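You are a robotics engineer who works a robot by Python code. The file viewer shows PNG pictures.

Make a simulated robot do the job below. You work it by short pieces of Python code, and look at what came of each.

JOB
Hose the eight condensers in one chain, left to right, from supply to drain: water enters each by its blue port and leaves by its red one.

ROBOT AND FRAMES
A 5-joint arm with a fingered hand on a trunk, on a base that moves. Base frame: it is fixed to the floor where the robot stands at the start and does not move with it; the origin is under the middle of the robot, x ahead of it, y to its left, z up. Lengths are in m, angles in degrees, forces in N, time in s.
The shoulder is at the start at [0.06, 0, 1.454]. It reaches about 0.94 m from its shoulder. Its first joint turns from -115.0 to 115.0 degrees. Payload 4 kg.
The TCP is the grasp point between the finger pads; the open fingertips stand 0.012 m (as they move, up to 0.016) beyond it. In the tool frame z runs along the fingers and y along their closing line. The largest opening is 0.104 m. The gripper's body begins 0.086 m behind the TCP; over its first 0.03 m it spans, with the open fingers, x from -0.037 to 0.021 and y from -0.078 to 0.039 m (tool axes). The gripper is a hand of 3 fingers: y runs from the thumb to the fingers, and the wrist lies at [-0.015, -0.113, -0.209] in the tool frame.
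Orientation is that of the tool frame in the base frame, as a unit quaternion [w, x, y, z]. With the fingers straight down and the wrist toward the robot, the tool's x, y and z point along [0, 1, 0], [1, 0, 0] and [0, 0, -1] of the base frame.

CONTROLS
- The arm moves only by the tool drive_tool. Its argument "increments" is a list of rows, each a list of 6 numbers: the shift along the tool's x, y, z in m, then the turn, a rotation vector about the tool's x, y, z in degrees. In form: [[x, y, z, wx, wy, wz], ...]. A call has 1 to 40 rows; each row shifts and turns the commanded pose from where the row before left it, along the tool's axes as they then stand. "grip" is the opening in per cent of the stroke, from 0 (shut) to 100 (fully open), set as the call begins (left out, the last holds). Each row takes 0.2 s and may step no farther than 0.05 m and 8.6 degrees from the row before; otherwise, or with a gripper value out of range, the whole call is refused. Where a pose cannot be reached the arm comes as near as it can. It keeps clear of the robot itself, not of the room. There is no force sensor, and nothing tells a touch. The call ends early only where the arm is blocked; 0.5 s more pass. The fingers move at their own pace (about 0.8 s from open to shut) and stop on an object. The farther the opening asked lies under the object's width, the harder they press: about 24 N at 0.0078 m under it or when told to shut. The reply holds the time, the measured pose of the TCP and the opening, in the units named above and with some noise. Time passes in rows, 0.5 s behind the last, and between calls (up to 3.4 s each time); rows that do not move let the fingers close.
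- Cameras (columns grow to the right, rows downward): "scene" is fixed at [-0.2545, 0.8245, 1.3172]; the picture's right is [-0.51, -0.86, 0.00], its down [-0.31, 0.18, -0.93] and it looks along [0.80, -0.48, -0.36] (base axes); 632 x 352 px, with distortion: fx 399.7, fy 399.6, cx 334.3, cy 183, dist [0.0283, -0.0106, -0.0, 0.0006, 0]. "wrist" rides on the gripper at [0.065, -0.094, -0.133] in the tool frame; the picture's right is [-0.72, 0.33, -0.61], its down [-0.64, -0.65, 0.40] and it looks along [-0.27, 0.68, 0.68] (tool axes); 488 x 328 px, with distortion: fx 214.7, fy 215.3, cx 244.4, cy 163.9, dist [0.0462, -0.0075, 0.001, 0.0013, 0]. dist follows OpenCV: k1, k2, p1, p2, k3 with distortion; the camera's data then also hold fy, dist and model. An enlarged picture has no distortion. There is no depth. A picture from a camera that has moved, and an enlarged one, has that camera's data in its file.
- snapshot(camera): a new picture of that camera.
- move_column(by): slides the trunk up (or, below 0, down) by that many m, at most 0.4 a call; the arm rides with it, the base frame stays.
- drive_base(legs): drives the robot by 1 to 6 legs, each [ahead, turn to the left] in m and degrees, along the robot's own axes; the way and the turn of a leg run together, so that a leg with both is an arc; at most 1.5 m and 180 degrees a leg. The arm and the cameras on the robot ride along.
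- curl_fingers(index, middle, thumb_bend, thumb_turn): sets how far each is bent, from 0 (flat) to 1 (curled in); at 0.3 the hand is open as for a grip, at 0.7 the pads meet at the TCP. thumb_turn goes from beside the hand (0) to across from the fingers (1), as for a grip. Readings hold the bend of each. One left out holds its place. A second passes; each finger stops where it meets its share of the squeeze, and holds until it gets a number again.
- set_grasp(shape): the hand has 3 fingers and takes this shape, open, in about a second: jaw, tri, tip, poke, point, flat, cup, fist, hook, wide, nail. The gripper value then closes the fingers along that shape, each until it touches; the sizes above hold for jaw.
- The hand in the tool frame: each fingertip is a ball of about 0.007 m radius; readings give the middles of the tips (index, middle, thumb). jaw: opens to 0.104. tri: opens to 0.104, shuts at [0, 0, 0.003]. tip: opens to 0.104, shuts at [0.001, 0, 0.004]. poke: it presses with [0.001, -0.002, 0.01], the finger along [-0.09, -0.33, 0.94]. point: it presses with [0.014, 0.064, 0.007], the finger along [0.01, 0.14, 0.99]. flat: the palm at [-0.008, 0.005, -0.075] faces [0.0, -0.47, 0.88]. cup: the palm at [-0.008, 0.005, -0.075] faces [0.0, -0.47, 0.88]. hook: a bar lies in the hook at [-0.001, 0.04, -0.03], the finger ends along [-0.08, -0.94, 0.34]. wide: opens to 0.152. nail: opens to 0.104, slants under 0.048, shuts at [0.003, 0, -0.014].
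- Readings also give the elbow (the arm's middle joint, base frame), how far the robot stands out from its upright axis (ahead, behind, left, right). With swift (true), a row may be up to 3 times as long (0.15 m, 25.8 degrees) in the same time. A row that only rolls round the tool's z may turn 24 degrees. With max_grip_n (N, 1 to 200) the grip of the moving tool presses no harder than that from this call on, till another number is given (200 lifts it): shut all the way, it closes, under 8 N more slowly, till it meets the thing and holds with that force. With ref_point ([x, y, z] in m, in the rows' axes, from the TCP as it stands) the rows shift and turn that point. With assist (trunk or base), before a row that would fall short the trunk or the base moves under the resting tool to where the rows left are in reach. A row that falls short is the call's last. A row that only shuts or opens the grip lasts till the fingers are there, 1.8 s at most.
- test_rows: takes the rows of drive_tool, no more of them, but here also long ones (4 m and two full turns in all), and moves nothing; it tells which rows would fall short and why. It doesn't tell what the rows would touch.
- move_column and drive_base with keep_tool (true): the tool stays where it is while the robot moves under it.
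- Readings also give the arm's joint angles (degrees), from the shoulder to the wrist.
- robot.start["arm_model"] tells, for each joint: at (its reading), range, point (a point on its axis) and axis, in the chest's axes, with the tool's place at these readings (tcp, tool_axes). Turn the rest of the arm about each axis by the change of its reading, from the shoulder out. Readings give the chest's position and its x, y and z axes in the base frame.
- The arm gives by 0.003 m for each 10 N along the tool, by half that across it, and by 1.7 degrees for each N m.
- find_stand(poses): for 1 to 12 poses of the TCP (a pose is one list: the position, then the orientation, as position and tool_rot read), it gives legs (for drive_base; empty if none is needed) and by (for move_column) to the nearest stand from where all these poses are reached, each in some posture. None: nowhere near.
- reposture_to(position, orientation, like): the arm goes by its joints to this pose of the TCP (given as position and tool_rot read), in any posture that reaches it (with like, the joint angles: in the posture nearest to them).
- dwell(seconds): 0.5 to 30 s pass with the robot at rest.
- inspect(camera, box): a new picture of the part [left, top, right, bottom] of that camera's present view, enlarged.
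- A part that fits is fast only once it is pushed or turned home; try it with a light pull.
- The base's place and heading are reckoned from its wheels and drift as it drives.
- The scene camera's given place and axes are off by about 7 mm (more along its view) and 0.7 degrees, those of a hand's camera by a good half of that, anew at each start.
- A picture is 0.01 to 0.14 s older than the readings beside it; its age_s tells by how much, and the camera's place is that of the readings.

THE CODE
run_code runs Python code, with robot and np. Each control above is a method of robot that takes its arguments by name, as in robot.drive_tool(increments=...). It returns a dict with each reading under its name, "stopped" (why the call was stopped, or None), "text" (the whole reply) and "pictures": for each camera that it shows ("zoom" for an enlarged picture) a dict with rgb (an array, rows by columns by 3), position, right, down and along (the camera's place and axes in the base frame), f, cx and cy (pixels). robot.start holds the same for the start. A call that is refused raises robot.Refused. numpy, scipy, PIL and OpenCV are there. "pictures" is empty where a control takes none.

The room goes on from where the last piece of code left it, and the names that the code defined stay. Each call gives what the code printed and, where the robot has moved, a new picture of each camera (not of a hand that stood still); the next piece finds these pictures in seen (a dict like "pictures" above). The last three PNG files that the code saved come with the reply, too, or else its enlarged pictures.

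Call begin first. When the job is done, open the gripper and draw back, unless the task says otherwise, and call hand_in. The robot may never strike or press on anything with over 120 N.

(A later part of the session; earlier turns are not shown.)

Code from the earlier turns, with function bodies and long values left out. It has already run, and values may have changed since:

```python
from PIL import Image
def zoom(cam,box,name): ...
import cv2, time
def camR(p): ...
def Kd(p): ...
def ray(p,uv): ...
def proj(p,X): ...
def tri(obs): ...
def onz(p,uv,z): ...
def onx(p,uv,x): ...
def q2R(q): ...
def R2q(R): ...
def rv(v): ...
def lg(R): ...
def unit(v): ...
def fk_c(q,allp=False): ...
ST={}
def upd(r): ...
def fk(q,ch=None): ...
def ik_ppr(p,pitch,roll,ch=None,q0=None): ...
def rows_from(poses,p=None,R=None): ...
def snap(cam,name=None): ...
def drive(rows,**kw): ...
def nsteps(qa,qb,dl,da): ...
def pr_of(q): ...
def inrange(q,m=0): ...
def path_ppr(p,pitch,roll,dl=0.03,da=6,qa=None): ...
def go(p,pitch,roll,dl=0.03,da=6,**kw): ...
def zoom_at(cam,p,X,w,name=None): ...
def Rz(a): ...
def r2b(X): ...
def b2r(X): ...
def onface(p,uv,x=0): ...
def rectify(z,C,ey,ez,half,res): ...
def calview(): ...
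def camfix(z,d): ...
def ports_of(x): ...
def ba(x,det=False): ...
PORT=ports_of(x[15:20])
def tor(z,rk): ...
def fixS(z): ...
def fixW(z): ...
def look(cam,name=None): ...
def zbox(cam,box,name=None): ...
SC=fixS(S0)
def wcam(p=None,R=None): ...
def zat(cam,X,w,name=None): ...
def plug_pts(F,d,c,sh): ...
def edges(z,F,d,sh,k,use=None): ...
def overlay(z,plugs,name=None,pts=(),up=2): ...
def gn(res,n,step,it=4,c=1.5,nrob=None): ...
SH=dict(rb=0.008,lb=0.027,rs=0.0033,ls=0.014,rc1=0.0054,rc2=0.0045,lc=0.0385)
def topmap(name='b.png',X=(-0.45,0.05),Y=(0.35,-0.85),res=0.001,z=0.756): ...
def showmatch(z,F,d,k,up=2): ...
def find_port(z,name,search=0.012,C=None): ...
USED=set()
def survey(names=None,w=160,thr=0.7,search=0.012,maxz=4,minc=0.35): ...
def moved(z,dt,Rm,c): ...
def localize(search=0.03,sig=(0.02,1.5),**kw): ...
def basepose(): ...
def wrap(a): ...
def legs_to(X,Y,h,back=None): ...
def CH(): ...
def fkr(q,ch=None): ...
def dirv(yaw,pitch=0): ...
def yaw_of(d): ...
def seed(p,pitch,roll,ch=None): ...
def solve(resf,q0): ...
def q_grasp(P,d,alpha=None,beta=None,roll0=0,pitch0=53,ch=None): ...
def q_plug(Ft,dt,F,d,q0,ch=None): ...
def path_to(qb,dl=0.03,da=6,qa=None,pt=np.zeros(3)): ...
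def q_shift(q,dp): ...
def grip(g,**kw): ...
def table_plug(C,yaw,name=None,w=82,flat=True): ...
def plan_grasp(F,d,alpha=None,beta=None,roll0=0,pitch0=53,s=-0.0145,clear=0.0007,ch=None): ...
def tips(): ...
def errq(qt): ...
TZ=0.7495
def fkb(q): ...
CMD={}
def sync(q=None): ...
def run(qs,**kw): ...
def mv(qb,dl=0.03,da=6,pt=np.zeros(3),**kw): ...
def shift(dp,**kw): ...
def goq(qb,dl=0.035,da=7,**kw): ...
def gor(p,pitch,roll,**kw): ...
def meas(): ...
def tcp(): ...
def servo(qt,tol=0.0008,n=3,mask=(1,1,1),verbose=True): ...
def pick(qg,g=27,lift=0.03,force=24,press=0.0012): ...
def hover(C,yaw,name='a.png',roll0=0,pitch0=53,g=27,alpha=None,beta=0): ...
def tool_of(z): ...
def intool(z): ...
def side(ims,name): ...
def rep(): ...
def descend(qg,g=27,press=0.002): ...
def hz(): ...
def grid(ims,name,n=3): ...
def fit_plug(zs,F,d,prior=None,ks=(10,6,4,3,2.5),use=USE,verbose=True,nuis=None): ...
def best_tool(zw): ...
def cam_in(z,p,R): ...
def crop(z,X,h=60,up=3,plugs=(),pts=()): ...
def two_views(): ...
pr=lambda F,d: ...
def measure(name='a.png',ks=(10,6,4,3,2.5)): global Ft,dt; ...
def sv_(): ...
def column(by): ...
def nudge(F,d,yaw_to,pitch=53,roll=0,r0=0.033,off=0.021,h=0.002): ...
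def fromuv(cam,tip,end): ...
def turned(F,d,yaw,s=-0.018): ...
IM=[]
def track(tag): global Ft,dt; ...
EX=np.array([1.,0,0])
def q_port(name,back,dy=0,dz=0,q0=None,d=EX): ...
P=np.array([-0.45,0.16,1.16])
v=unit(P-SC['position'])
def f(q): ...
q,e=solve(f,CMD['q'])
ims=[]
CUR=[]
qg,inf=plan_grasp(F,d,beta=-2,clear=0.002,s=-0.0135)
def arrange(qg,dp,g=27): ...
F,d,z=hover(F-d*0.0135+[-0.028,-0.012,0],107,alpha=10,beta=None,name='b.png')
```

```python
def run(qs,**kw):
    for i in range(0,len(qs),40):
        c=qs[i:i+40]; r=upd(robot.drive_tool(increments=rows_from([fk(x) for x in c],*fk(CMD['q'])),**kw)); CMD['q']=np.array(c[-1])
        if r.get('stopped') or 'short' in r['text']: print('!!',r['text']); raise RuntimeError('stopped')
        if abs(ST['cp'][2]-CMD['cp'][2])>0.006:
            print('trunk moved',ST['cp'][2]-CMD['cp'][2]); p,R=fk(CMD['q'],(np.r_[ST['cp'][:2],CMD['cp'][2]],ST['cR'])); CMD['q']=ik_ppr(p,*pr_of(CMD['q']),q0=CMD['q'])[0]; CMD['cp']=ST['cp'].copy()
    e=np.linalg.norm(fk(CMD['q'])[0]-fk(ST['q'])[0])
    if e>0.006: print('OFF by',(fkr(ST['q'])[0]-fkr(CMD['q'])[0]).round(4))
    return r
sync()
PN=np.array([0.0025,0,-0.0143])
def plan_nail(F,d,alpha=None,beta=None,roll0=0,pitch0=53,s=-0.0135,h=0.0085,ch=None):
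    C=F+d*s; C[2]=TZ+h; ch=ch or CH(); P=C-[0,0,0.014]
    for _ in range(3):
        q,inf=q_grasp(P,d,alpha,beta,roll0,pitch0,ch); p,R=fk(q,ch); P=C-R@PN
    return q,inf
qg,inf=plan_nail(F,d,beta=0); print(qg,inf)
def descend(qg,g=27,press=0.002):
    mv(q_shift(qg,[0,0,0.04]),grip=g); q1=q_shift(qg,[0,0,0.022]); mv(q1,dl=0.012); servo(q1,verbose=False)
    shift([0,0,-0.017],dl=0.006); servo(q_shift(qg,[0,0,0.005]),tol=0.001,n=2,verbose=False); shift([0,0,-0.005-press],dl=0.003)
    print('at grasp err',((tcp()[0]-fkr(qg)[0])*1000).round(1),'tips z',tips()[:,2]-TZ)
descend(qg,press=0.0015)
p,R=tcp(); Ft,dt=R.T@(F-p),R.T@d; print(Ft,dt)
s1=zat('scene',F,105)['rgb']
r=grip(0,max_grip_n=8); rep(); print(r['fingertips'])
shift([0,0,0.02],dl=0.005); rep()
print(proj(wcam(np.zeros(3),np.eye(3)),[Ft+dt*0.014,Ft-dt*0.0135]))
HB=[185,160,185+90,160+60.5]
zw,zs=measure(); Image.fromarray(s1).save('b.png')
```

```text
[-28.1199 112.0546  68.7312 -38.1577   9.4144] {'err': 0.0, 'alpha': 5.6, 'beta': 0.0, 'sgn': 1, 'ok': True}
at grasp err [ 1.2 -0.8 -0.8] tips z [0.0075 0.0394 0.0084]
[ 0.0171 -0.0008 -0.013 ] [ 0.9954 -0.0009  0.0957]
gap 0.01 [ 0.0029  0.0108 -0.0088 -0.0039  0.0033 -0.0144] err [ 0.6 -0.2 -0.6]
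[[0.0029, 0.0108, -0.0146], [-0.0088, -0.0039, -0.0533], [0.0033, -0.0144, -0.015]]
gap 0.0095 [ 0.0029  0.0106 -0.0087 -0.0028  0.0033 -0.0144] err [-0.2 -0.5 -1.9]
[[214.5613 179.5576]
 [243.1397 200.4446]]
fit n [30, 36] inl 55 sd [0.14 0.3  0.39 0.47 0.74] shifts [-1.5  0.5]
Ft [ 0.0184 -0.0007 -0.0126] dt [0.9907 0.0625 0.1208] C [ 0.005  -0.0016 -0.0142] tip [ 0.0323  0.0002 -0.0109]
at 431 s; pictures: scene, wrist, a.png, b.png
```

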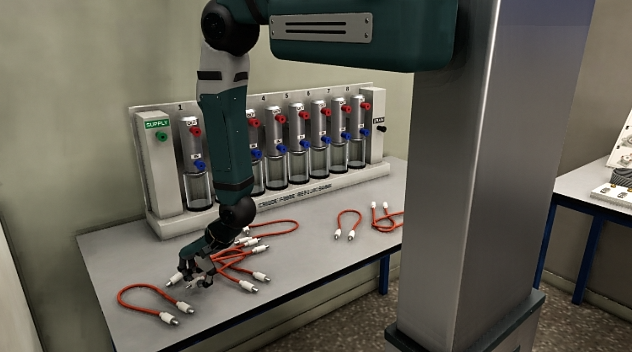

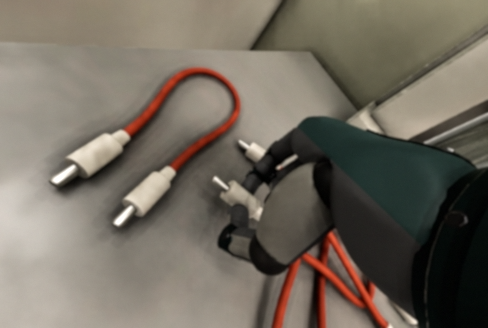

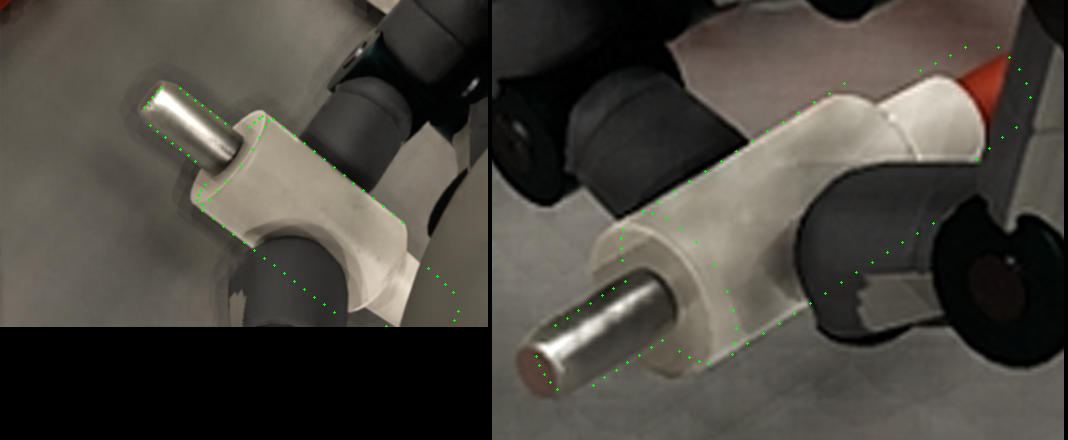

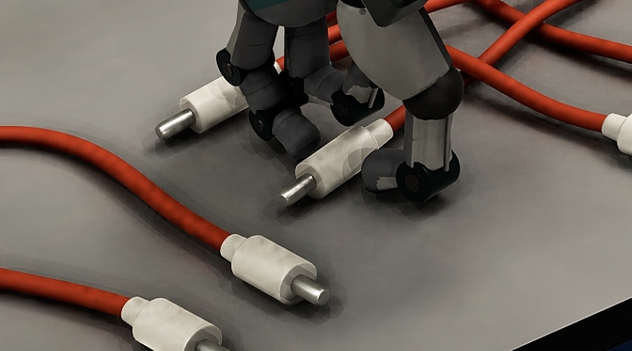

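```python
def gradimg(z,sig):
    key=f'_g{sig}'
    if key not in z:
        im=cv2.GaussianBlur(z['rgb'].astype(np.float32),(0,0),0.9); im=np.log(im+25)
        gx=cv2.Sobel(im,cv2.CV_32F,1,0)/8; gy=cv2.Sobel(im,cv2.CV_32F,0,1)/8
        a=(gx*gx).mean(2);b=(gx*gy).mean(2);c=(gy*gy).mean(2); m=np.sqrt(a+c)+1e-6
        th=0.5*np.arctan2(2*b,a-c); 
        yy,xx=np.mgrid[:m.shape[0],:m.shape[1]].astype(np.float32); cs,sn=np.cos(th),np.sin(th)
        mx=np.maximum(cv2.remap(m,xx+cs,yy+sn,cv2.INTER_LINEAR),cv2.remap(m,xx-cs,yy-sn,cv2.INTER_LINEAR))
        e=np.clip((m-0.006)/0.025,0,1)*(m>=mx)
        ch=[]
        for k in range(12):
            w=e*np.exp(-0.5*(((th-k*np.pi/12+np.pi/2)%np.pi-np.pi/2)/0.22)**2)
            ch.append(np.minimum(cv2.GaussianBlur(w.astype(np.float32),(0,0),sig)*sig*2.5,1))
        z[key]=np.stack(ch)
    return z[key]
def batch_pts(F,D,c):
    w=c-F; ah=(w*D).sum(1); w=w-D*ah[:,None]; L=np.linalg.norm(w,axis=1); w/=L[:,None]; n=np.cross(D,w); P=[];T=[];W=[]; one=np.ones(len(F))
    def side(s,r,wt,sl=0):
        for sg in(1,-1):
            o=sg*n+w*(r/L)[:,None]; P.append(F+D*s+o*r);T.append(D+o*sl);W.append(one*wt)
    for s in np.linspace(-0.026,-0.001,11): side(s,SH['rb'],1)
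    for s in np.linspace(0.003,0.012,5): side(s,SH['rs'],1)
    for s in np.linspace(-0.0375,-0.032,3): side(s,0.0045+(s+0.0385)*0.095,0.8,0.095)
    def arc(s,r,angs,wt):
        for a in np.radians(angs):
            P.append(F+D*s+r*(w*np.cos(a)+n*np.sin(a)));T.append(-w*np.sin(a)+n*np.cos(a));W.append(one*wt)
    arc(0,SH['rb'],np.linspace(-75,75,11),0.8)
    arc(0,SH['rb'],[110,125,140,-110,-125,-140],0.7*(ah>0.01))
    arc(0.014,0.0026,[-50,-25,0,25,50],0.8*(ah<0.014)); arc(0.014,0.0026,[130,155,180,205,230],0.8*(ah>=0.014))
    arc(0,SH['rs'],[-45,0,45],0.5*(ah>0.01))
    arc(-SH['lc'],SH['rc2'],[-50,-25,0,25,50],0.9); arc(-0.0275,0.0077,[-55,-35,35,55],0.5)
    return np.stack(P,1),np.stack(T,1),np.stack(W,1)
def score(z,F,D,sig,sh=None):
    P,T,W=batch_pts(F,D,z['position']); R=camR(z); X=(P-z['position'])@R; Tc=T@R
    if sh is not None: X[...,:2]-=sh[:,None,:]
    u=X[...,0]/X[...,2];v=X[...,1]/X[...,2]; tu=Tc[...,0]-u*Tc[...,2]; tv=Tc[...,1]-v*Tc[...,2]
    k=np.round((np.arctan2(tv,tu)+np.pi/2)/(np.pi/12)).astype(int)%12; u=u*z['f']+z['cx'];v=v*z['f']+z['cy']
    G=gradimg(z,sig); H,Wd=G.shape[1:]; ok=(u>0)&(v>0)&(u<Wd-1.01)&(v<H-1.01); u=np.clip(u,0,Wd-1.01);v=np.clip(v,0,H-1.01)
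    i=u.astype(int);j=v.astype(int);a=u-i;b=v-j
    g=G[k,j,i]*(1-a)*(1-b)+G[k,j,i+1]*a*(1-b)+G[k,j+1,i]*(1-a)*b+G[k,j+1,i+1]*a*b
    return (g*ok*W).sum(1)
rng=np.random.default_rng(0)
def cem(zs,F,d,sp=0.002,sa=8,nuis=None,prior=None,N=1500,verbose=True,starts=3):
    d=unit(d); C0=np.array(F)-d*0.0135; e1=unit(np.cross(d,[0.1,0.2,1]));e2=np.cross(d,e1); nuis=nuis or [0]*len(zs)
    ni=[i for i,s in enumerate(nuis) if s]; s0=np.r_[np.ones(3)*sp,np.radians([sa,sa]),np.repeat([nuis[i] for i in ni],2)]
    def un(X):
        D=d+X[:,3:4]*e1+X[:,4:5]*e2; D/=np.linalg.norm(D,axis=1)[:,None]; return C0+X[:,:3]+D*0.0135,D
    def ev(X,mm):
        F_,D=un(X); S=-0.5*((X/s0)**2*np.r_[[0.3]*5,[1.5]*(len(s0)-5)]).sum(1)
        for i,z in enumerate(zs):
            pm=z['f']/((C0-z['position'])@z['along'])*1e-3; sig=max(1.0,round(mm*pm*2)/2)
            S=S+score(z,F_,D,sig,X[:,5+2*ni.index(i):7+2*ni.index(i)] if i in ni else None)
        if prior: S=S-prior(F_,D)
        return S
    best=None
    for st in range(starts):
        mu=np.zeros(len(s0));Cv=np.diag(s0**2)
        for mm in [0.8,0.8,0.8,0.5,0.5,0.5,0.35,0.35,0.22,0.22,0.22,0.22]:
            X=rng.multivariate_normal(mu,Cv,N); S=ev(X,mm); el=X[np.argsort(-S)[:N//25]]; mu=el.mean(0); Cv=np.cov(el.T)*1.3+np.diag((s0*0.015)**2)
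        s=ev(mu[None],0.22)[0]
        if best is None or s>best[0]: best=(s,mu)
    s,mu=best; F_,D=un(mu[None]); V=list(zs)
    for k,i in enumerate(ni): V[i]=dict(zs[i]); V[i]['position']=zs[i]['position']+mu[5+2*k]*zs[i]['right']+mu[6+2*k]*zs[i]['down']
    cem.views=V; cem.score=s
    if verbose: print('score',round(s,1),'shift',(mu[5:]*1000).round(1))
    return F_[0],D[0]
def show_hand(name):
    V=cem.views; side([overlay(V[0],[(Ft,dt)],up=1)]+[crop(v,Ft-dt*0.012,h=55,up=3,plugs=[(Ft,dt)]) for v in V[1:]],name)
def pose_str(): return f"C {((Ft-dt*0.0135)*1000).round(1)} tip {((Ft+dt*0.014)*1000).round(1)} d {dt.round(3)}"
t=time.time(); Ft,dt=cem([zw,zs],Ft,dt,sp=0.003,sa=12,nuis=[0,0.0008]); print(pose_str(),time.time()-t); show_hand('a.png')
F1,d1=cem([zw],Ft,dt); print(((F1-d1*0.0135)*1000).round(1),d1)
```

```text
score 71.7 shift [ 0.4 -0.2]
C [  5.8  -0.3 -12.7] tip [ 33.2  -0.7 -11.9] d [ 0.999 -0.014  0.03 ] 4.874178409576416
score 37.7 shift []
[  5.8  -0.5 -12.9] [ 0.9995 -0.0159  0.0269]
at 431 s; pictures: a.png
```

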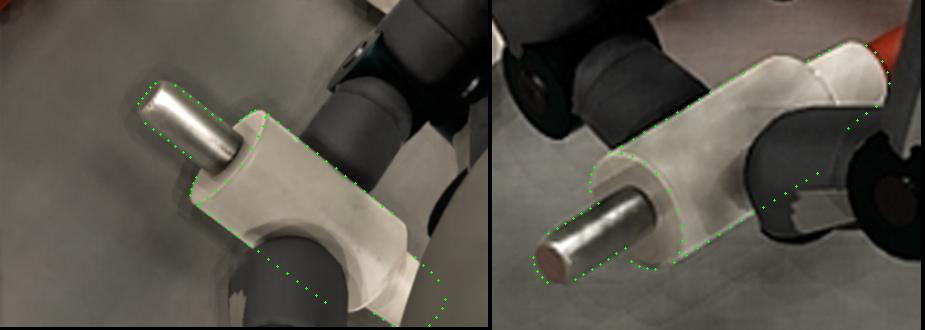

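```python
def track(tag,starts=1):
    global Ft,dt
    zt=hz(); Ft,dt=cem([zt],Ft,dt,sp=0.0015,sa=6,verbose=False,starts=starts)
    print(tag,pose_str(),'sc',round(cem.score),'gap',ST['gap']); IM.append(overlay(zt,[(Ft,dt)],up=1))
IM=[];SI=[]
grip(0,max_grip_n=14); track('14N')
for i in range(4):
    shift([0.005,-0.005,0.045],dl=0.008); track(f'z={tcp()[0][2]:.2f}')
    SI.append(zbox('scene',[120,150,340,320])['rgb'][:,80:560])
    if ST['gap']<0.005: break
grid([i[40:,100:460] for i in IM],'a.png',3); grid(SI,'b.png',2)
```

```text
14N C [  5.9  -0.5 -12.5] tip [ 33.4  -0.7 -12.1] d [ 1.    -0.006  0.015] sc 37 gap 0.0092
z=0.81 C [  5.8  -0.4 -12.3] tip [ 33.2  -0.6 -13.8] d [ 0.999 -0.008 -0.053] sc 39 gap 0.0085
z=0.85 C [  5.7  -0.2 -12.3] tip [ 32.9  -0.2 -16.3] d [ 0.989 -0.003 -0.145] sc 37 gap 0.0084
z=0.90 C [  5.8  -0.2 -12.6] tip [ 32.7   0.2 -18.6] d [ 0.976  0.014 -0.218] sc 36 gap 0.0084
z=0.94 C [  6.6  -0.5 -12.6] tip [ 31.3  -6.4 -23. ] d [ 0.899 -0.216 -0.38 ] sc 33 gap 0.0086
at 443 s; pictures: scene, wrist, a.png, b.png
```

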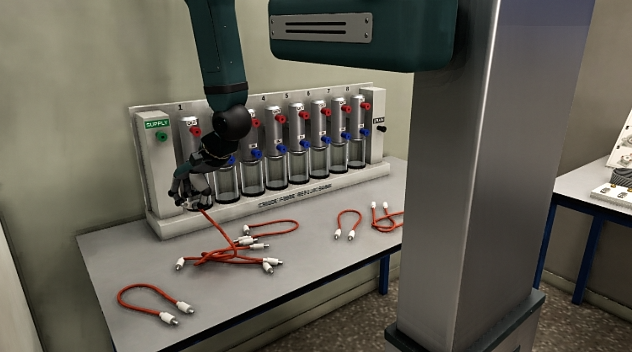

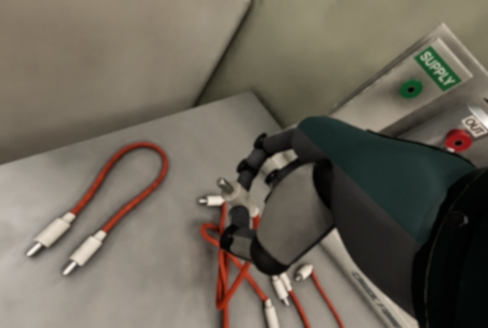

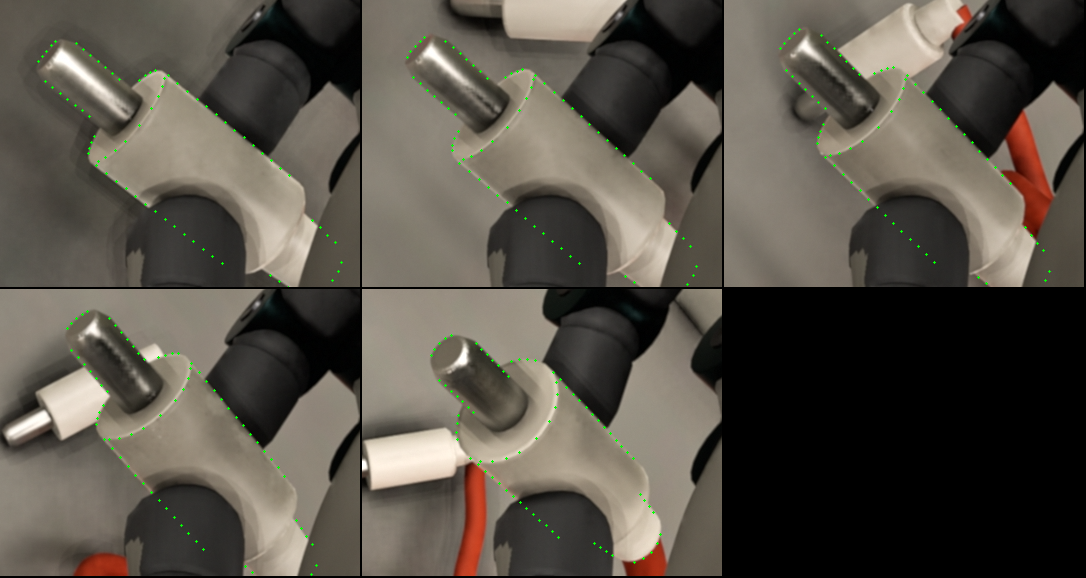

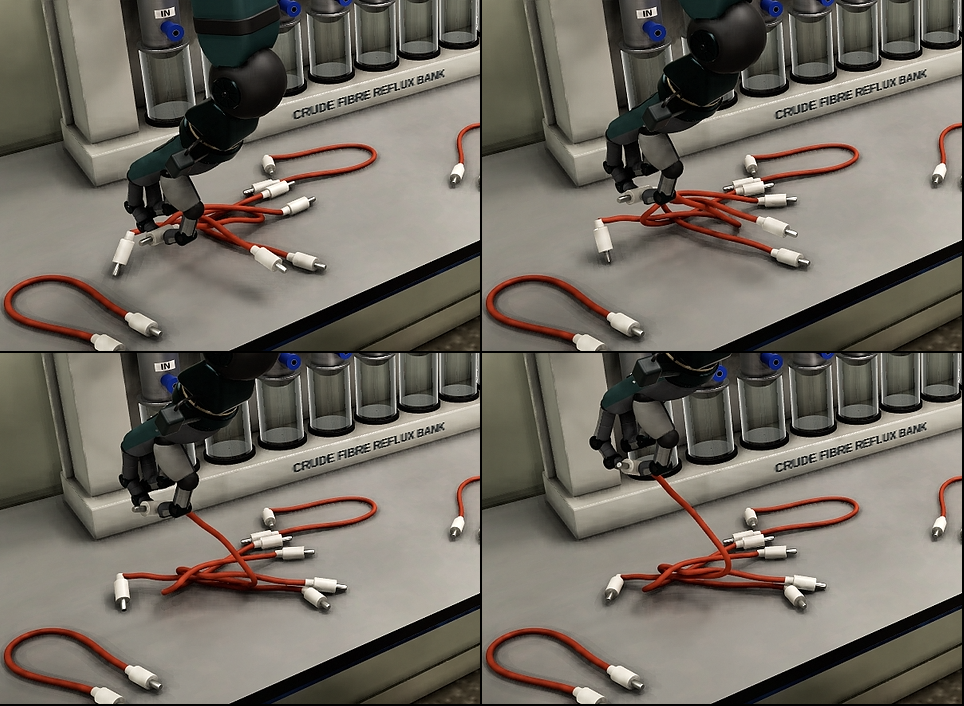

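```python
IM=[]
upd(robot.dwell(seconds=10)); track('dwell10')
grip(0,max_grip_n=24); track('24N'); print(ST['r']['fingertips'])
upd(robot.dwell(seconds=10)); track('dwell10')
for i in range(2):
    shift([0,0,-0.01],dl=0.002); shift([0,0,0.01],dl=0.002); track('wiggle')
grid([i[40:,100:460] for i in IM],'a.png',3)
z=zat('scene',[-0.23,0.03,0.8],150,'b.png')
```

```text
dwell10 C [  5.8  -0.2 -13.2] tip [ 31.6   0.8 -22.7] d [ 0.938  0.036 -0.345] sc 35 gap 0.0086
24N C [  5.8   0.1 -13.4] tip [ 31.7   1.1 -22.9] d [ 0.939  0.035 -0.343] sc 35 gap 0.0085
[[0.0033, 0.0114, -0.014], [-0.0094, -0.002, -0.0595], [0.0033, -0.0144, -0.015]]
dwell10 C [  5.6  -0.2 -13.4] tip [ 31.5   0.7 -22.7] d [ 0.941  0.033 -0.336] sc 37 gap 0.008
wiggle C [  5.5  -0.1 -13.4] tip [ 31.4   0.8 -22.6] d [ 0.942  0.033 -0.334] sc 35 gap 0.008
wiggle C [  5.5  -0.2 -13.5] tip [ 31.4   0.7 -22.7] d [ 0.942  0.031 -0.335] sc 36 gap 0.008
at 470 s; pictures: scene, wrist, a.png, b.png
```

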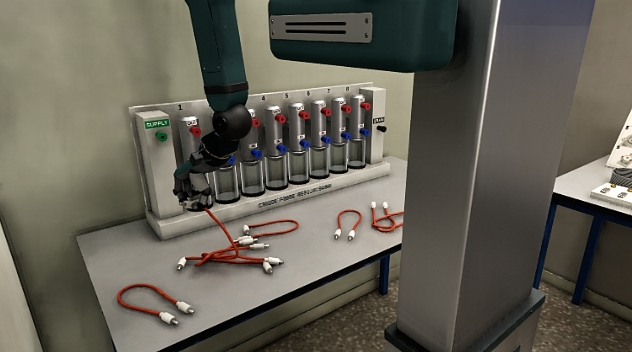

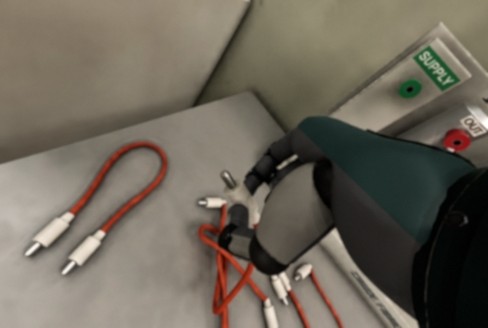

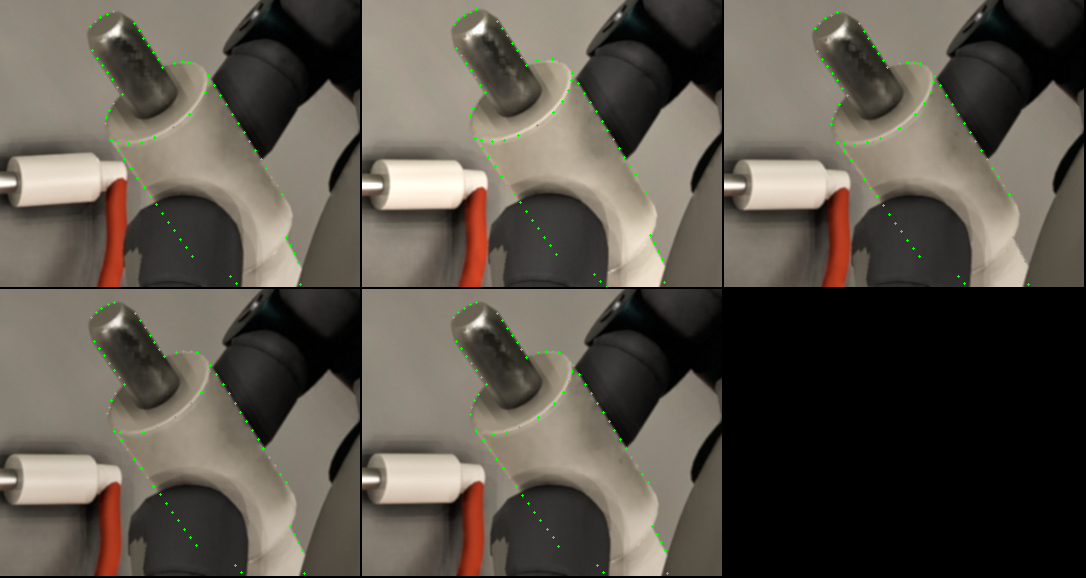

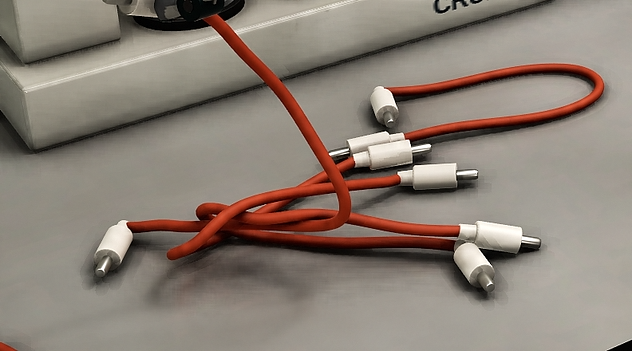

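```python
IM=[];SI=[]
HB=[185,150,185+90,150+60.5]
for P,pi,ro in [([-0.25,0.08,0.99],50,45),([-0.24,0.05,1.05],48,65),([-0.24,0.03,1.11],48,75),([-0.24,0.02,1.17],48,75)]:
    gor(P,pi,ro,dl=0.005,da=3); upd(robot.dwell(seconds=0.7)); track(f'z={P[2]}')
    SI.append(zbox('scene',[60,90,400,320])['rgb'][:,120:520])
    if ST['gap']<0.005: break
grid([i[:,100:460] for i in IM],'a.png',4); grid(SI,'b.png',2)
```

```text
z=0.99 C [  5.4  -0.2 -13.3] tip [ 31.5   0.8 -21.9] d [ 0.95   0.036 -0.311] sc 34 gap 0.0077
z=1.05 C [  5.4  -0.5 -13.6] tip [ 31.3   0.1 -22.8] d [ 0.943  0.02  -0.333] sc 34 gap 0.0077
z=1.11 C [  6.3  -0.9 -14.4] tip [ 32.3   1.3 -23.1] d [ 0.946  0.078 -0.315] sc 33 gap 0.0083
z=1.17 C [  6.   -1.  -14.7] tip [ 32.1   0.5 -23.3] d [ 0.948  0.057 -0.314] sc 34 gap 0.0083
at 488 s; pictures: scene, wrist, a.png, b.png
```

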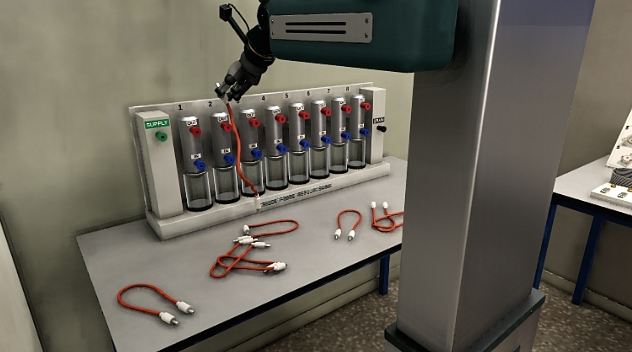

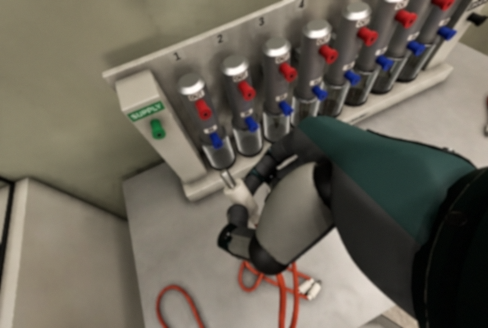

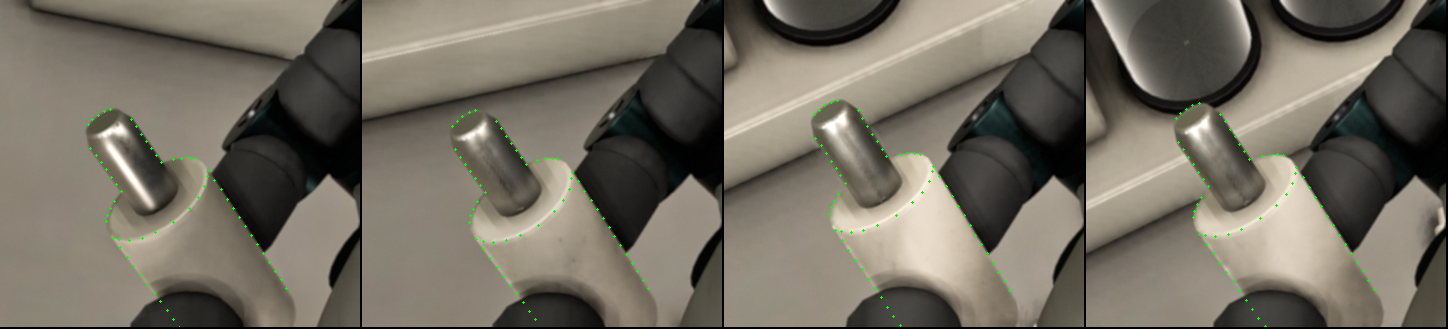

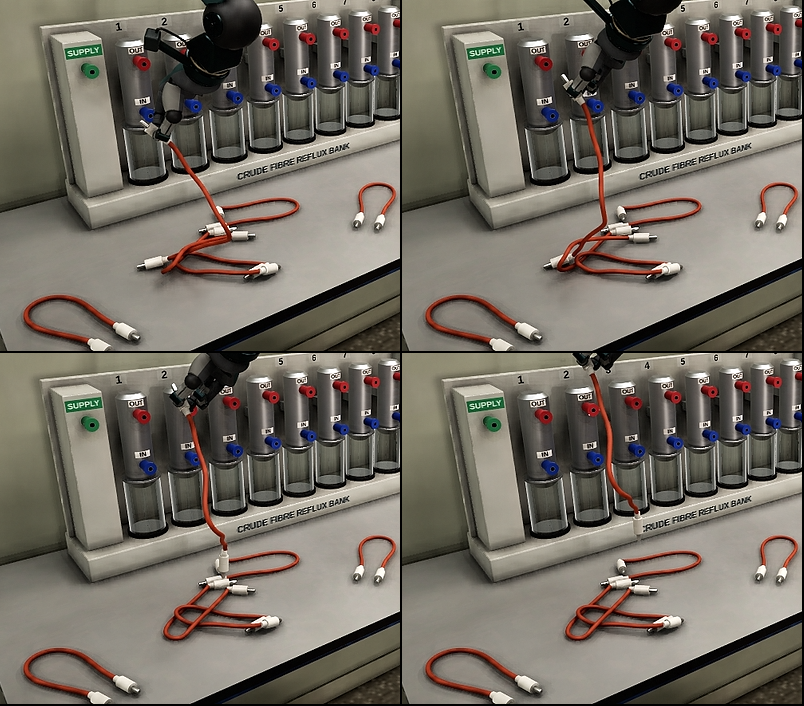

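```python
BODY=[(0,-0.053,-0.052,.012),(-0.002,-0.048,-0.075,.018),(-0.003,-0.042,-0.10,.018),(0.012,0.018,-0.095,.012),(-0.016,0.018,-0.095,.012)]
BODY+=[(x,y,z,.012) for x in(-0.025,0.009) for y,z in((0.027,-0.10),(0.0,-0.10),(-0.03,-0.11),(-0.066,-0.112),(0.005,-0.125))]
BODY+=[(-0.012,-0.04,-0.13,.032),(-0.015,-0.0714,-0.153,.04),(-0.015,-0.1135,-0.209,.05),(0.068,-0.10,-0.14,.022),(0.04,-0.09,-0.15,.012)]
FING={'nail':[(0.003,-0.013,-0.0145,.008),(0.002,-0.026,-0.015,.008),(0.002,-0.039,-0.015,.0098),(0.001,-0.047,-0.034,.008),(0.003,0.012,-0.014,.0075),(0.004,0.029,-0.023,.009),(0.007,0.036,-0.052,.01),(0.01,0.027,-0.073,.009),(-0.01,0.017,-0.035,.009),(-0.013,0.033,-0.048,.01)],
'jaw':[(0.0,-0.013,0.003,.008),(0,-0.028,-0.016,.0098),(0,-0.04,-0.033,.008),(0.006,0.013,0.004,.0075),(-0.011,0.013,0.004,.0075),(0.007,0.018,-0.014,.009),(-0.011,0.018,-0.014,.009),(0.009,0.02,-0.044,.01),(-0.013,0.02,-0.044,.01),(0.011,0.018,-0.07,.009)]}
def sdbox(P,lo,hi):
    d=np.maximum(np.array(lo)-P,P-np.array(hi)); return np.linalg.norm(np.maximum(d,0),axis=1)+np.minimum(d.max(1),0)
def sdcyl(rad,ax,r,a0,a1):
    d=np.stack([rad-r,np.maximum(a0-ax,ax-a1)],1); return np.linalg.norm(np.maximum(d,0),axis=1)+np.minimum(d.max(1),0)
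def envd(P,skip=()):
    D={'table':P[:,2]-TZ,'base':sdbox(P,[-0.008,-0.79,0.7],[0.16,0.14,0.80]),'panel':sdbox(P,[0.115,-0.79,0.7],[0.3,0.14,1.115]),'wall':0.2-P[:,0],'lwall':0.44-P[:,1]}
    for k in('S','D'): D['blk'+k]=sdbox(P,[0.028,PORT[k][1]-0.036,0.7],[0.13,PORT[k][1]+0.036,1.102])
    for i in range(8): D[f'c{i+1}']=sdcyl(np.hypot(P[:,0]-0.065,P[:,1]-PORT[f'R{i+1}'][1]),P[:,2],0.037,0.7,1.087)
    for k,X in PORT.items():
        if k in skip: continue
        rad=np.hypot(P[:,1]-X[1],P[:,2]-X[2]); D[k]=sdcyl(rad,P[:,0],0.0125,0,0.04)
        if k in USED: D['p'+k]=sdcyl(rad,P[:,0],0.008,-0.04,0)
    return D
def clear(q,shape='nail',skip=(),ch=None,n=2,table=True):
    ch=ch or CH(); p,R=fk(q,ch); S=np.array(BODY+FING[shape]); P=p+S[:,:3]@R.T; rr=S[:,3]
    pts=fk_c(q,True)[2]; e,w=ch[0]+ch[1]@pts[2],ch[0]+ch[1]@pts[3]; arm=np.array([e+(w-e)*t for t in np.linspace(0,0.85,6)]); P=np.vstack([P,arm]); rr=np.r_[rr,[0.055]*6]
    D=envd(P,skip); L=sorted(((float((v-rr).min()),k,int((v-rr).argmin())) for k,v in D.items() if table or k!='table'))
    return [(round(a*1000),k,i) for a,k,i in L[:n]]
def base(legs,**kw):
    r=upd(robot.drive_base(legs=legs,**kw)); CMD['cp']=ST['cp'].copy(); print('base',basepose()); return r
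gor([-0.29,0.02,1.17],48,75,dl=0.006)
base([[0.125,0]]); upd(robot.dwell(seconds=1)); track('after drive')
localize(search=0.02); print(basepose())
q=q_port('S',-0.014,q0=seed(PORT['S']-[0.03,0,0],100,100)); print(q,pr_of(q),clear(q,n=4))
```

```text
Traceback (most recent call last):
  File "code64", line 27, in <module>
    gor([-0.29,0.02,1.17],48,75,dl=0.006)
    ~~~^^^^^^^^^^^^^^^^^^^^^^^^^^^^^^^^^^
  File "code28", line 24, in gor
    q,e=ik_ppr(np.array(p,float),pitch,roll,CH()); assert e<1e-4,'unreachable'; return mv(q,**kw)
                                                                                       ~~^^^^^^^^
  File "code28", line 19, in mv
    def mv(qb,dl=0.03,da=6,pt=np.zeros(3),**kw): return run(path_to(qb,dl,da,qa=CMD['q'],pt=pt),**kw)
                                                            ~~~~~~~^^^^^^^^^^^^^^^^^^^^^^^^^^^^
  File "code25", line 30, in path_to
    q,e=solve(f,q+(qb-qa)/n); assert e<0.05 and inrange(q),('path',t,q,e); qs.append(q)
                                     ^^^^^^^^^^^^^^^^^^^^^
AssertionError: ('path', np.float64(1.0), array([-10.2046,  41.344 , 147.4211, -50.7593,  75.    ]), 2.220446049250313e-13)
at 488 s; pictures: none, as the robot has not moved
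```

```python
gor([-0.26,0.02,1.16],50,75,dl=0.006)
base([[0.125,0]]); upd(robot.dwell(seconds=1)); track('after drive')
localize(search=0.02); print(basepose())
q=q_port('S',-0.014,q0=seed(PORT['S']-[0.03,0,0],100,100)); print(q,pr_of(q),clear(q,n=4))
```

```text
base [-0.6035 -0.0994  2.4083]
after drive C [  5.8  -1.  -14.8] tip [ 31.9  -0.1 -23.4] d [ 0.949  0.033 -0.313] sc 31 gap 0.008
loc ['R1', 'R2', 'R3', 'B4', 'R4', 'R5', 'S'] d [-0.85  0.09  1.34  0.1  -0.05 -0.07] sd [0.48 0.3  0.39 0.03 0.04 0.09] maxres 0.175
[-0.6042 -0.1     2.5057]
[-14.5944  75.2969  64.961   53.7012  94.9306] (np.float64(103.95321985338046), np.float64(94.93064182958008)) [(8, 'blkS', 11), (8, 'S', 24), (9, 'c1', 10), (20, 'R1', 26)]
at 494 s; pictures: scene, wrist, 613_zoom.png, 614_zoom.png, 615_zoom.png
```

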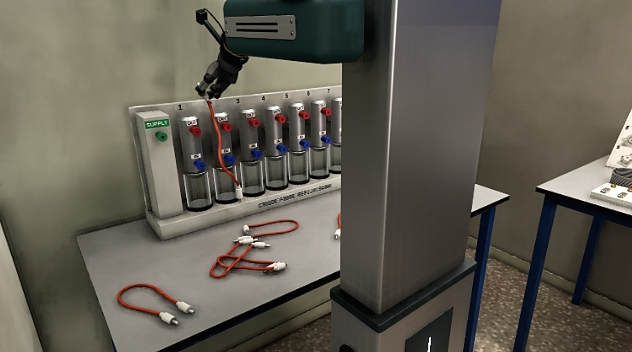

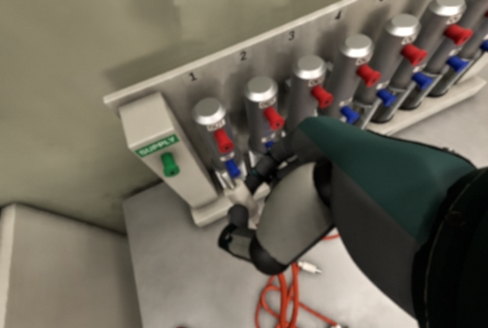

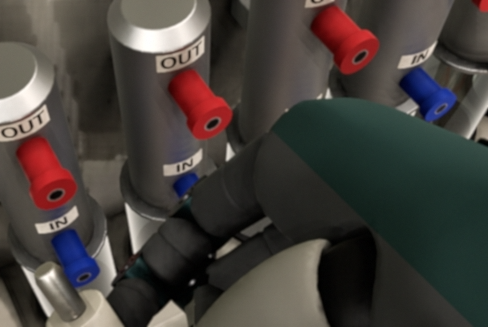

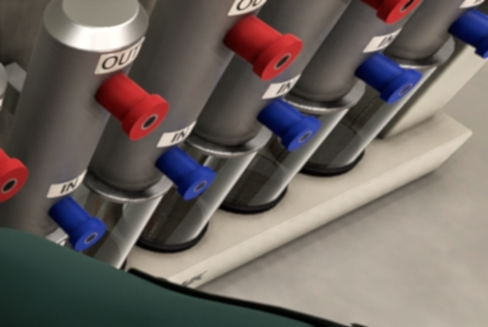

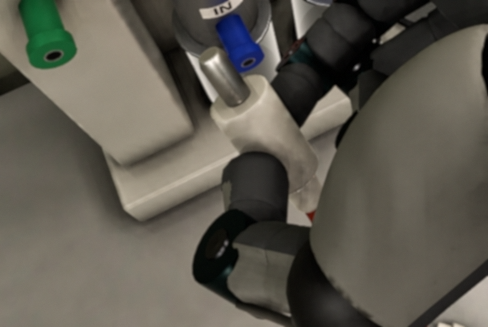

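```python
IM=[]
q=q_port('S',0.07,dz=0.02,q0=q); qs=path_to(q,dl=0.006,da=2,qa=CMD['q']); print(len(qs),min(clear(x)[0] for x in qs))
h=len(qs)//2
run(qs[:h]); upd(robot.dwell(seconds=0.7)); track('half')
run(qs[h:]); upd(robot.dwell(seconds=1.5)); track('end')
def measure(name='a.png',sp=0.0015,sa=6):
    global Ft,dt
    zw,zs=two_views(); Ft,dt=cem([zw,zs],Ft,dt,sp=sp,sa=sa,nuis=[0,0.0008],starts=2); print(pose_str()); show_hand(name); return zw,zs
zw,zs=measure()
```

```text
32 (80, 'R1', 10)
half C [  5.    0.2 -13.6] tip [ 31.2   1.4 -21.9] d [ 0.952  0.044 -0.302] sc 31 gap 0.0079
end C [  5.6   0.8 -13.5] tip [ 30.8   1.9 -24.3] d [ 0.918  0.04  -0.395] sc 30 gap 0.0078
score 49.3 shift [-0.2 -0.1]
C [  6.3  -0.1 -14.6] tip [ 30.6   0.6 -27.6] d [ 0.881  0.027 -0.472]
at 507 s; pictures: scene, wrist, a.png
```

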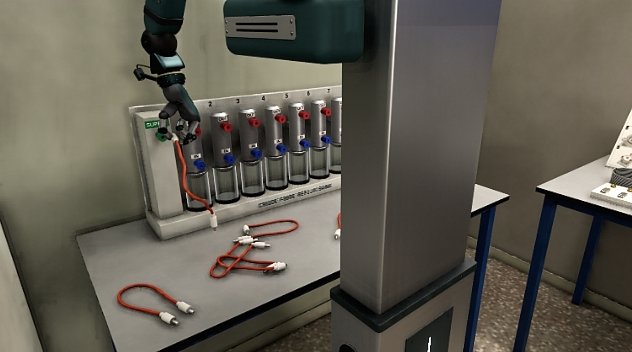

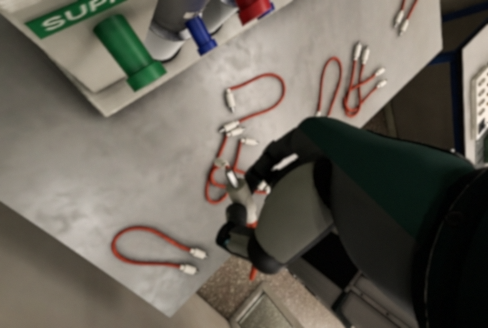

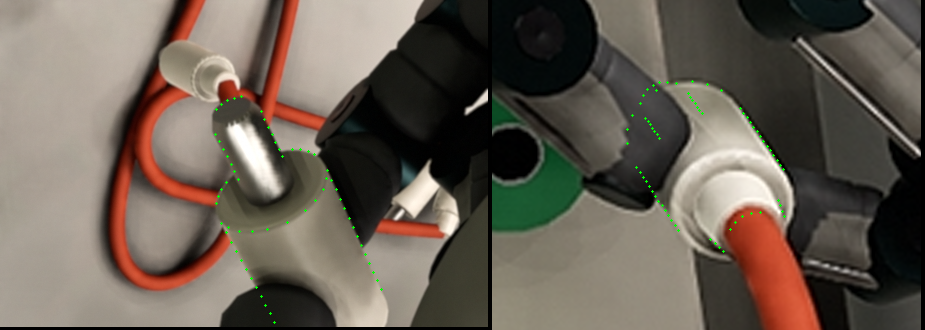

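```python
HB=[190,150,190+82,150+55]
zw,zs=two_views()
for st in range(3):
    F1,d1=cem([zw,zs],Ft,dt,sp=0.0015,sa=6,nuis=[0,0.0015],starts=1,N=3000); print(((F1+d1*0.014)*1000).round(1),((F1-d1*0.0135)*1000).round(1),d1)
Ft,dt=F1,d1; V=cem.views
side([overlay(V[0],[(Ft,dt)],up=2)[:,200:750],crop(V[1],Ft-dt*0.012,h=50,up=6,plugs=[(Ft,dt)])],'a.png')
F1,d1=cem([zw],Ft,dt,sp=0.0015,sa=6,starts=2,N=3000); print(((F1+d1*0.014)*1000).round(1),((F1-d1*0.0135)*1000).round(1),d1, ST['r']['fingertips'])
```

```text
score 45.9 shift [-0.6 -0.8]
[ 29.4   0.2 -30.9] [  6.7  -0.9 -15.4] [ 0.8246  0.0377 -0.5645]
score 45.9 shift [-0.7 -0.9]
[ 29.4   0.2 -30.9] [  6.7  -0.9 -15.4] [ 0.8246  0.0379 -0.5644]
score 45.9 shift [-0.6 -0.9]
[ 29.4   0.2 -30.9] [  6.7  -0.9 -15.4] [ 0.8246  0.0376 -0.5645]
score 24.3 shift []
[ 29.4  -0.2 -31. ] [  6.8  -0.4 -15.2] [ 0.8207  0.0091 -0.5713] [[0.0041, 0.0104, -0.0133], [-0.0094, -0.002, -0.0595], [0.0038, -0.0145, -0.0151]]
at 510 s; pictures: a.png
```

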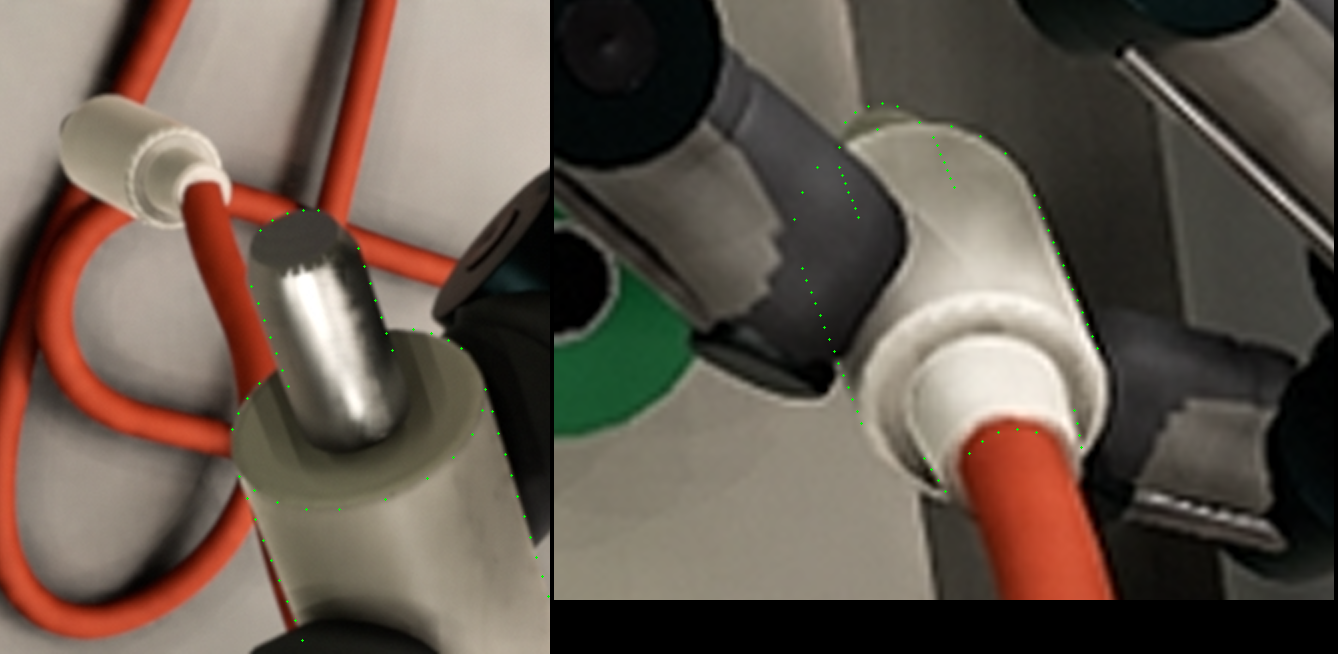

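```python
def tipw():
    p,R=tcp(); return p+R@(Ft+dt*0.014),R@dt
def aim(name,back,dl=0.008,dy=0,dz=0):
    T,D=tipw(); e=PORT[name]+[-back,dy,dz]-T; shift(e,dl=dl); return e
IM=[]
track('now'); print(tipw())
aim('S',0.015); track('a'); print(tipw()[0]-PORT['S'],tipw()[1],clear(ST['q']))
aim('S',0.004); track('b'); print(tipw()[0]-PORT['S'],tipw()[1],clear(ST['q']))
zw=zbox('wrist',[170,130,270,197]); zs=zat('scene',PORT['S'],105)
p,R=tcp(); side([overlay(zw,[],pts=[PORT['S']],up=1),crop(zs,PORT['S'],h=70,up=4,plugs=[(p+R@Ft,R@dt)],pts=[PORT['S']])],'a.png')
```

```text
now C [  6.8  -0.7 -15.6] tip [ 29.2  -0.8 -31.5] d [ 0.816 -0.004 -0.578] sc 25 gap 0.0078
(array([-0.0712,  0.0881,  1.0758]), array([ 0.9558, -0.1343,  0.2613]))
a C [  6.5  -0.2 -15. ] tip [ 29.1   0.1 -30.6] d [ 0.823  0.009 -0.568] sc 26 gap 0.0076
[-0.015  -0.0008 -0.0003] [ 0.9575 -0.1612  0.2388] [(30, 'blkS', 11), (31, 'R1', 10)]
b C [  5.7   1.2 -13.6] tip [ 28.1   1.6 -29.6] d [ 0.814  0.011 -0.581] sc 22 gap 0.0076
[-0.0057 -0.0026 -0.0019] [ 0.9502 -0.1803  0.254 ] [(19, 'blkS', 11), (25, 'c1', 10)]
at 516 s; pictures: scene, wrist, a.png
```

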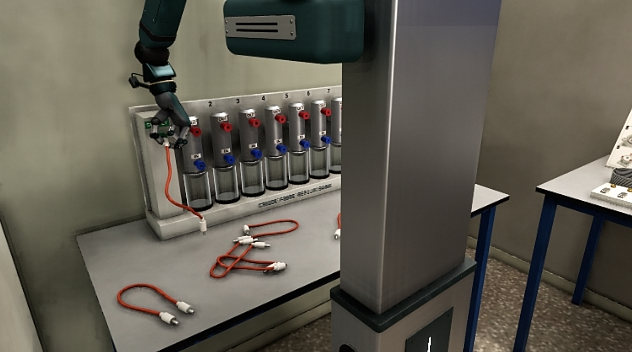

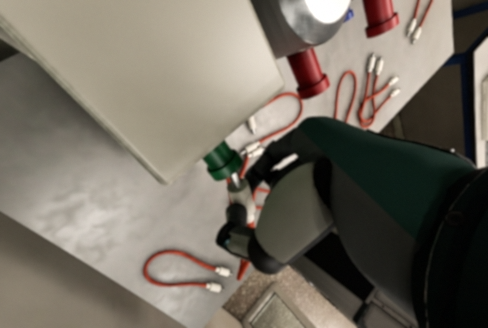

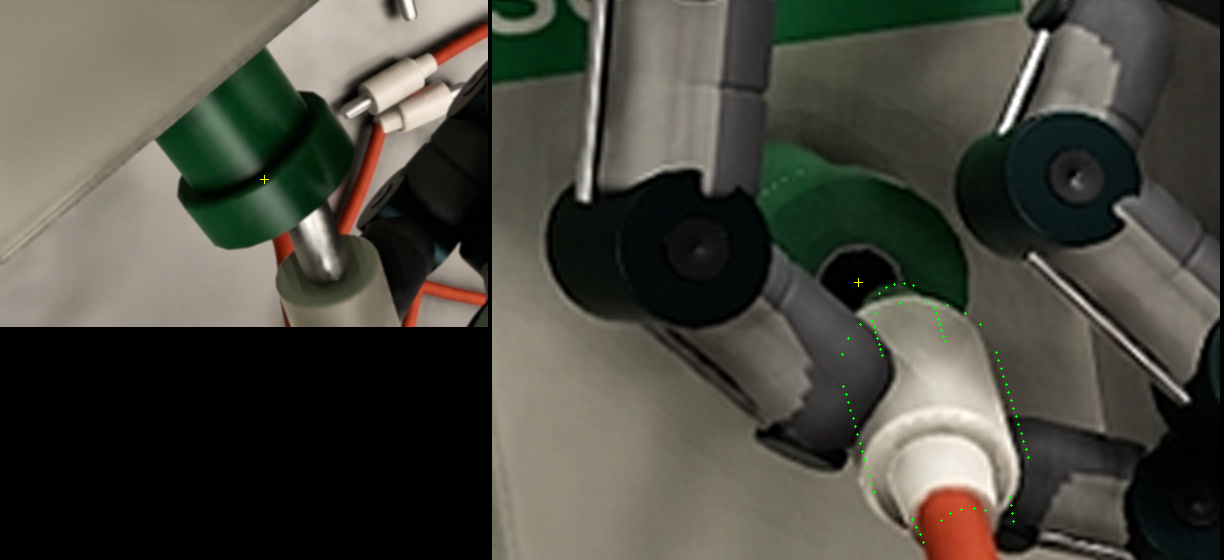

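```python
PS=dict(rf=0.0123,lf=0.008,rn=0.010)
def port_pts(Xc,c,ps=None):
    ps=ps or PS; D=np.tile(EX,(len(Xc),1)); w=c-Xc; ah=w[:,0].copy(); w[:,0]=0; L=np.linalg.norm(w,axis=1); w/=L[:,None]; n=np.cross(D,w); P=[];T=[];W=[];one=np.ones(len(Xc))
    def side(s,r):
        for sg in(1,-1): P.append(Xc+D*s+(sg*n+w*(r/L)[:,None])*r);T.append(D);W.append(one)
    for s in np.linspace(0.001,ps['lf']-0.001,4): side(s,ps['rf'])
    for s in np.linspace(ps['lf']+0.004,0.022,5): side(s,ps['rn'])
    def arc(s,r,angs,wt):
        for a in np.radians(angs): P.append(Xc+D*s+r*(w*np.cos(a)+n*np.sin(a)));T.append(-w*np.sin(a)+n*np.cos(a));W.append(one*wt)
    A=np.linspace(-80,80,13)
    arc(0,ps['rf'],A+180,1*(ah<0)); arc(0,ps['rf'],A,np.where(ah<0,0.5,1)); arc(ps['lf'],ps['rf'],A,np.where(ah<0,0.3,0.6))
    arc(0,0.0039,np.arange(0,360,30),1.0*(ah<-0.3*L))
    return np.stack(P,1),np.stack(T,1),np.stack(W,1)
def score_pts(z,P,T,W,sig):
    R=camR(z); X=(P-z['position'])@R; Tc=T@R
    u=X[...,0]/X[...,2];v=X[...,1]/X[...,2]; tu=Tc[...,0]-u*Tc[...,2]; tv=Tc[...,1]-v*Tc[...,2]
    k=np.round((np.arctan2(tv,tu)+np.pi/2)/(np.pi/12)).astype(int)%12; u=u*z['f']+z['cx'];v=v*z['f']+z['cy']
    G=gradimg(z,sig); H,Wd=G.shape[1:]; ok=(u>0)&(v>0)&(u<Wd-1.01)&(v<H-1.01); u=np.clip(u,0,Wd-1.01);v=np.clip(v,0,H-1.01)
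    i=u.astype(int);j=v.astype(int);a=u-i;b=v-j
    g=G[k,j,i]*(1-a)*(1-b)+G[k,j,i+1]*a*(1-b)+G[k,j+1,i]*(1-a)*b+G[k,j+1,i+1]*a*b
    return (g*ok*W).sum(1)
def fit_port(z,name,rng_=0.004,ps=None):
    "shift (across the line of sight) that the camera needs so that the port is where it is seen"
    X0=PORT[name]; v=unit(X0-z['position']); e1=unit(np.cross(v,z['down'])); e2=np.cross(v,e1); best=np.zeros(2)
    for half,st,sig in((rng_,0.0002,2.0),(0.0004,0.00005,1.0)):
        g=np.arange(-half,half+st/2,st); A,B=[m.ravel() for m in np.meshgrid(g+best[0],g+best[1])]
        S=score_pts(z,*port_pts(X0+A[:,None]*e1+B[:,None]*e2,z['position'],ps),sig)-0.5*(A**2+B**2)/0.002**2; i=S.argmax(); best=np.array([A[i],B[i]])
    return -(best[0]*e1+best[1]*e2),float(S[i])
def draw_port(im,z,name,up):
    P,T,W=port_pts(PORT[name][None],z['position'])
    for u in proj(z,P[0][W[0]>0]): cv2.circle(im,(int(round((u[0]+.5)*up-.5)),int(round((u[1]+.5)*up-.5))),1,(255,0,255),-1)
    return im
res=[]
for rf in (0.0115,0.012,0.0125,0.013):
    for lf in (0.006,0.007,0.008,0.009):
        for rn in (0.0095,0.01,0.0105):
            ps=dict(rf=rf,lf=lf,rn=rn); s,sc_=fit_port(zw,'S',0.003,ps); res.append((sc_,ps,s))
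res.sort(key=lambda r:-r[0]); print(res[:4]); PS=res[0][1]
z2=dict(zw); z2['position']=zw['position']+res[0][2]
Image.fromarray(draw_port(overlay(z2,[],up=2),z2,'S',2)).save('a.png')
```

```text
[(15.87874161829477, {'rf': 0.012, 'lf': 0.008, 'rn': 0.0095}, array([ 0.0017,  0.0011, -0.0011])), (15.628347533872875, {'rf': 0.0115, 'lf': 0.008, 'rn': 0.0095}, array([ 0.002 ,  0.0006, -0.0011])), (14.301033432611295, {'rf': 0.012, 'lf': 0.007, 'rn': 0.0095}, array([ 0.0017,  0.0011, -0.0011])), (13.92906403141899, {'rf': 0.012, 'lf': 0.006, 'rn': 0.0095}, array([ 0.0017,  0.0011, -0.0011]))]
at 516 s; pictures: a.png
```

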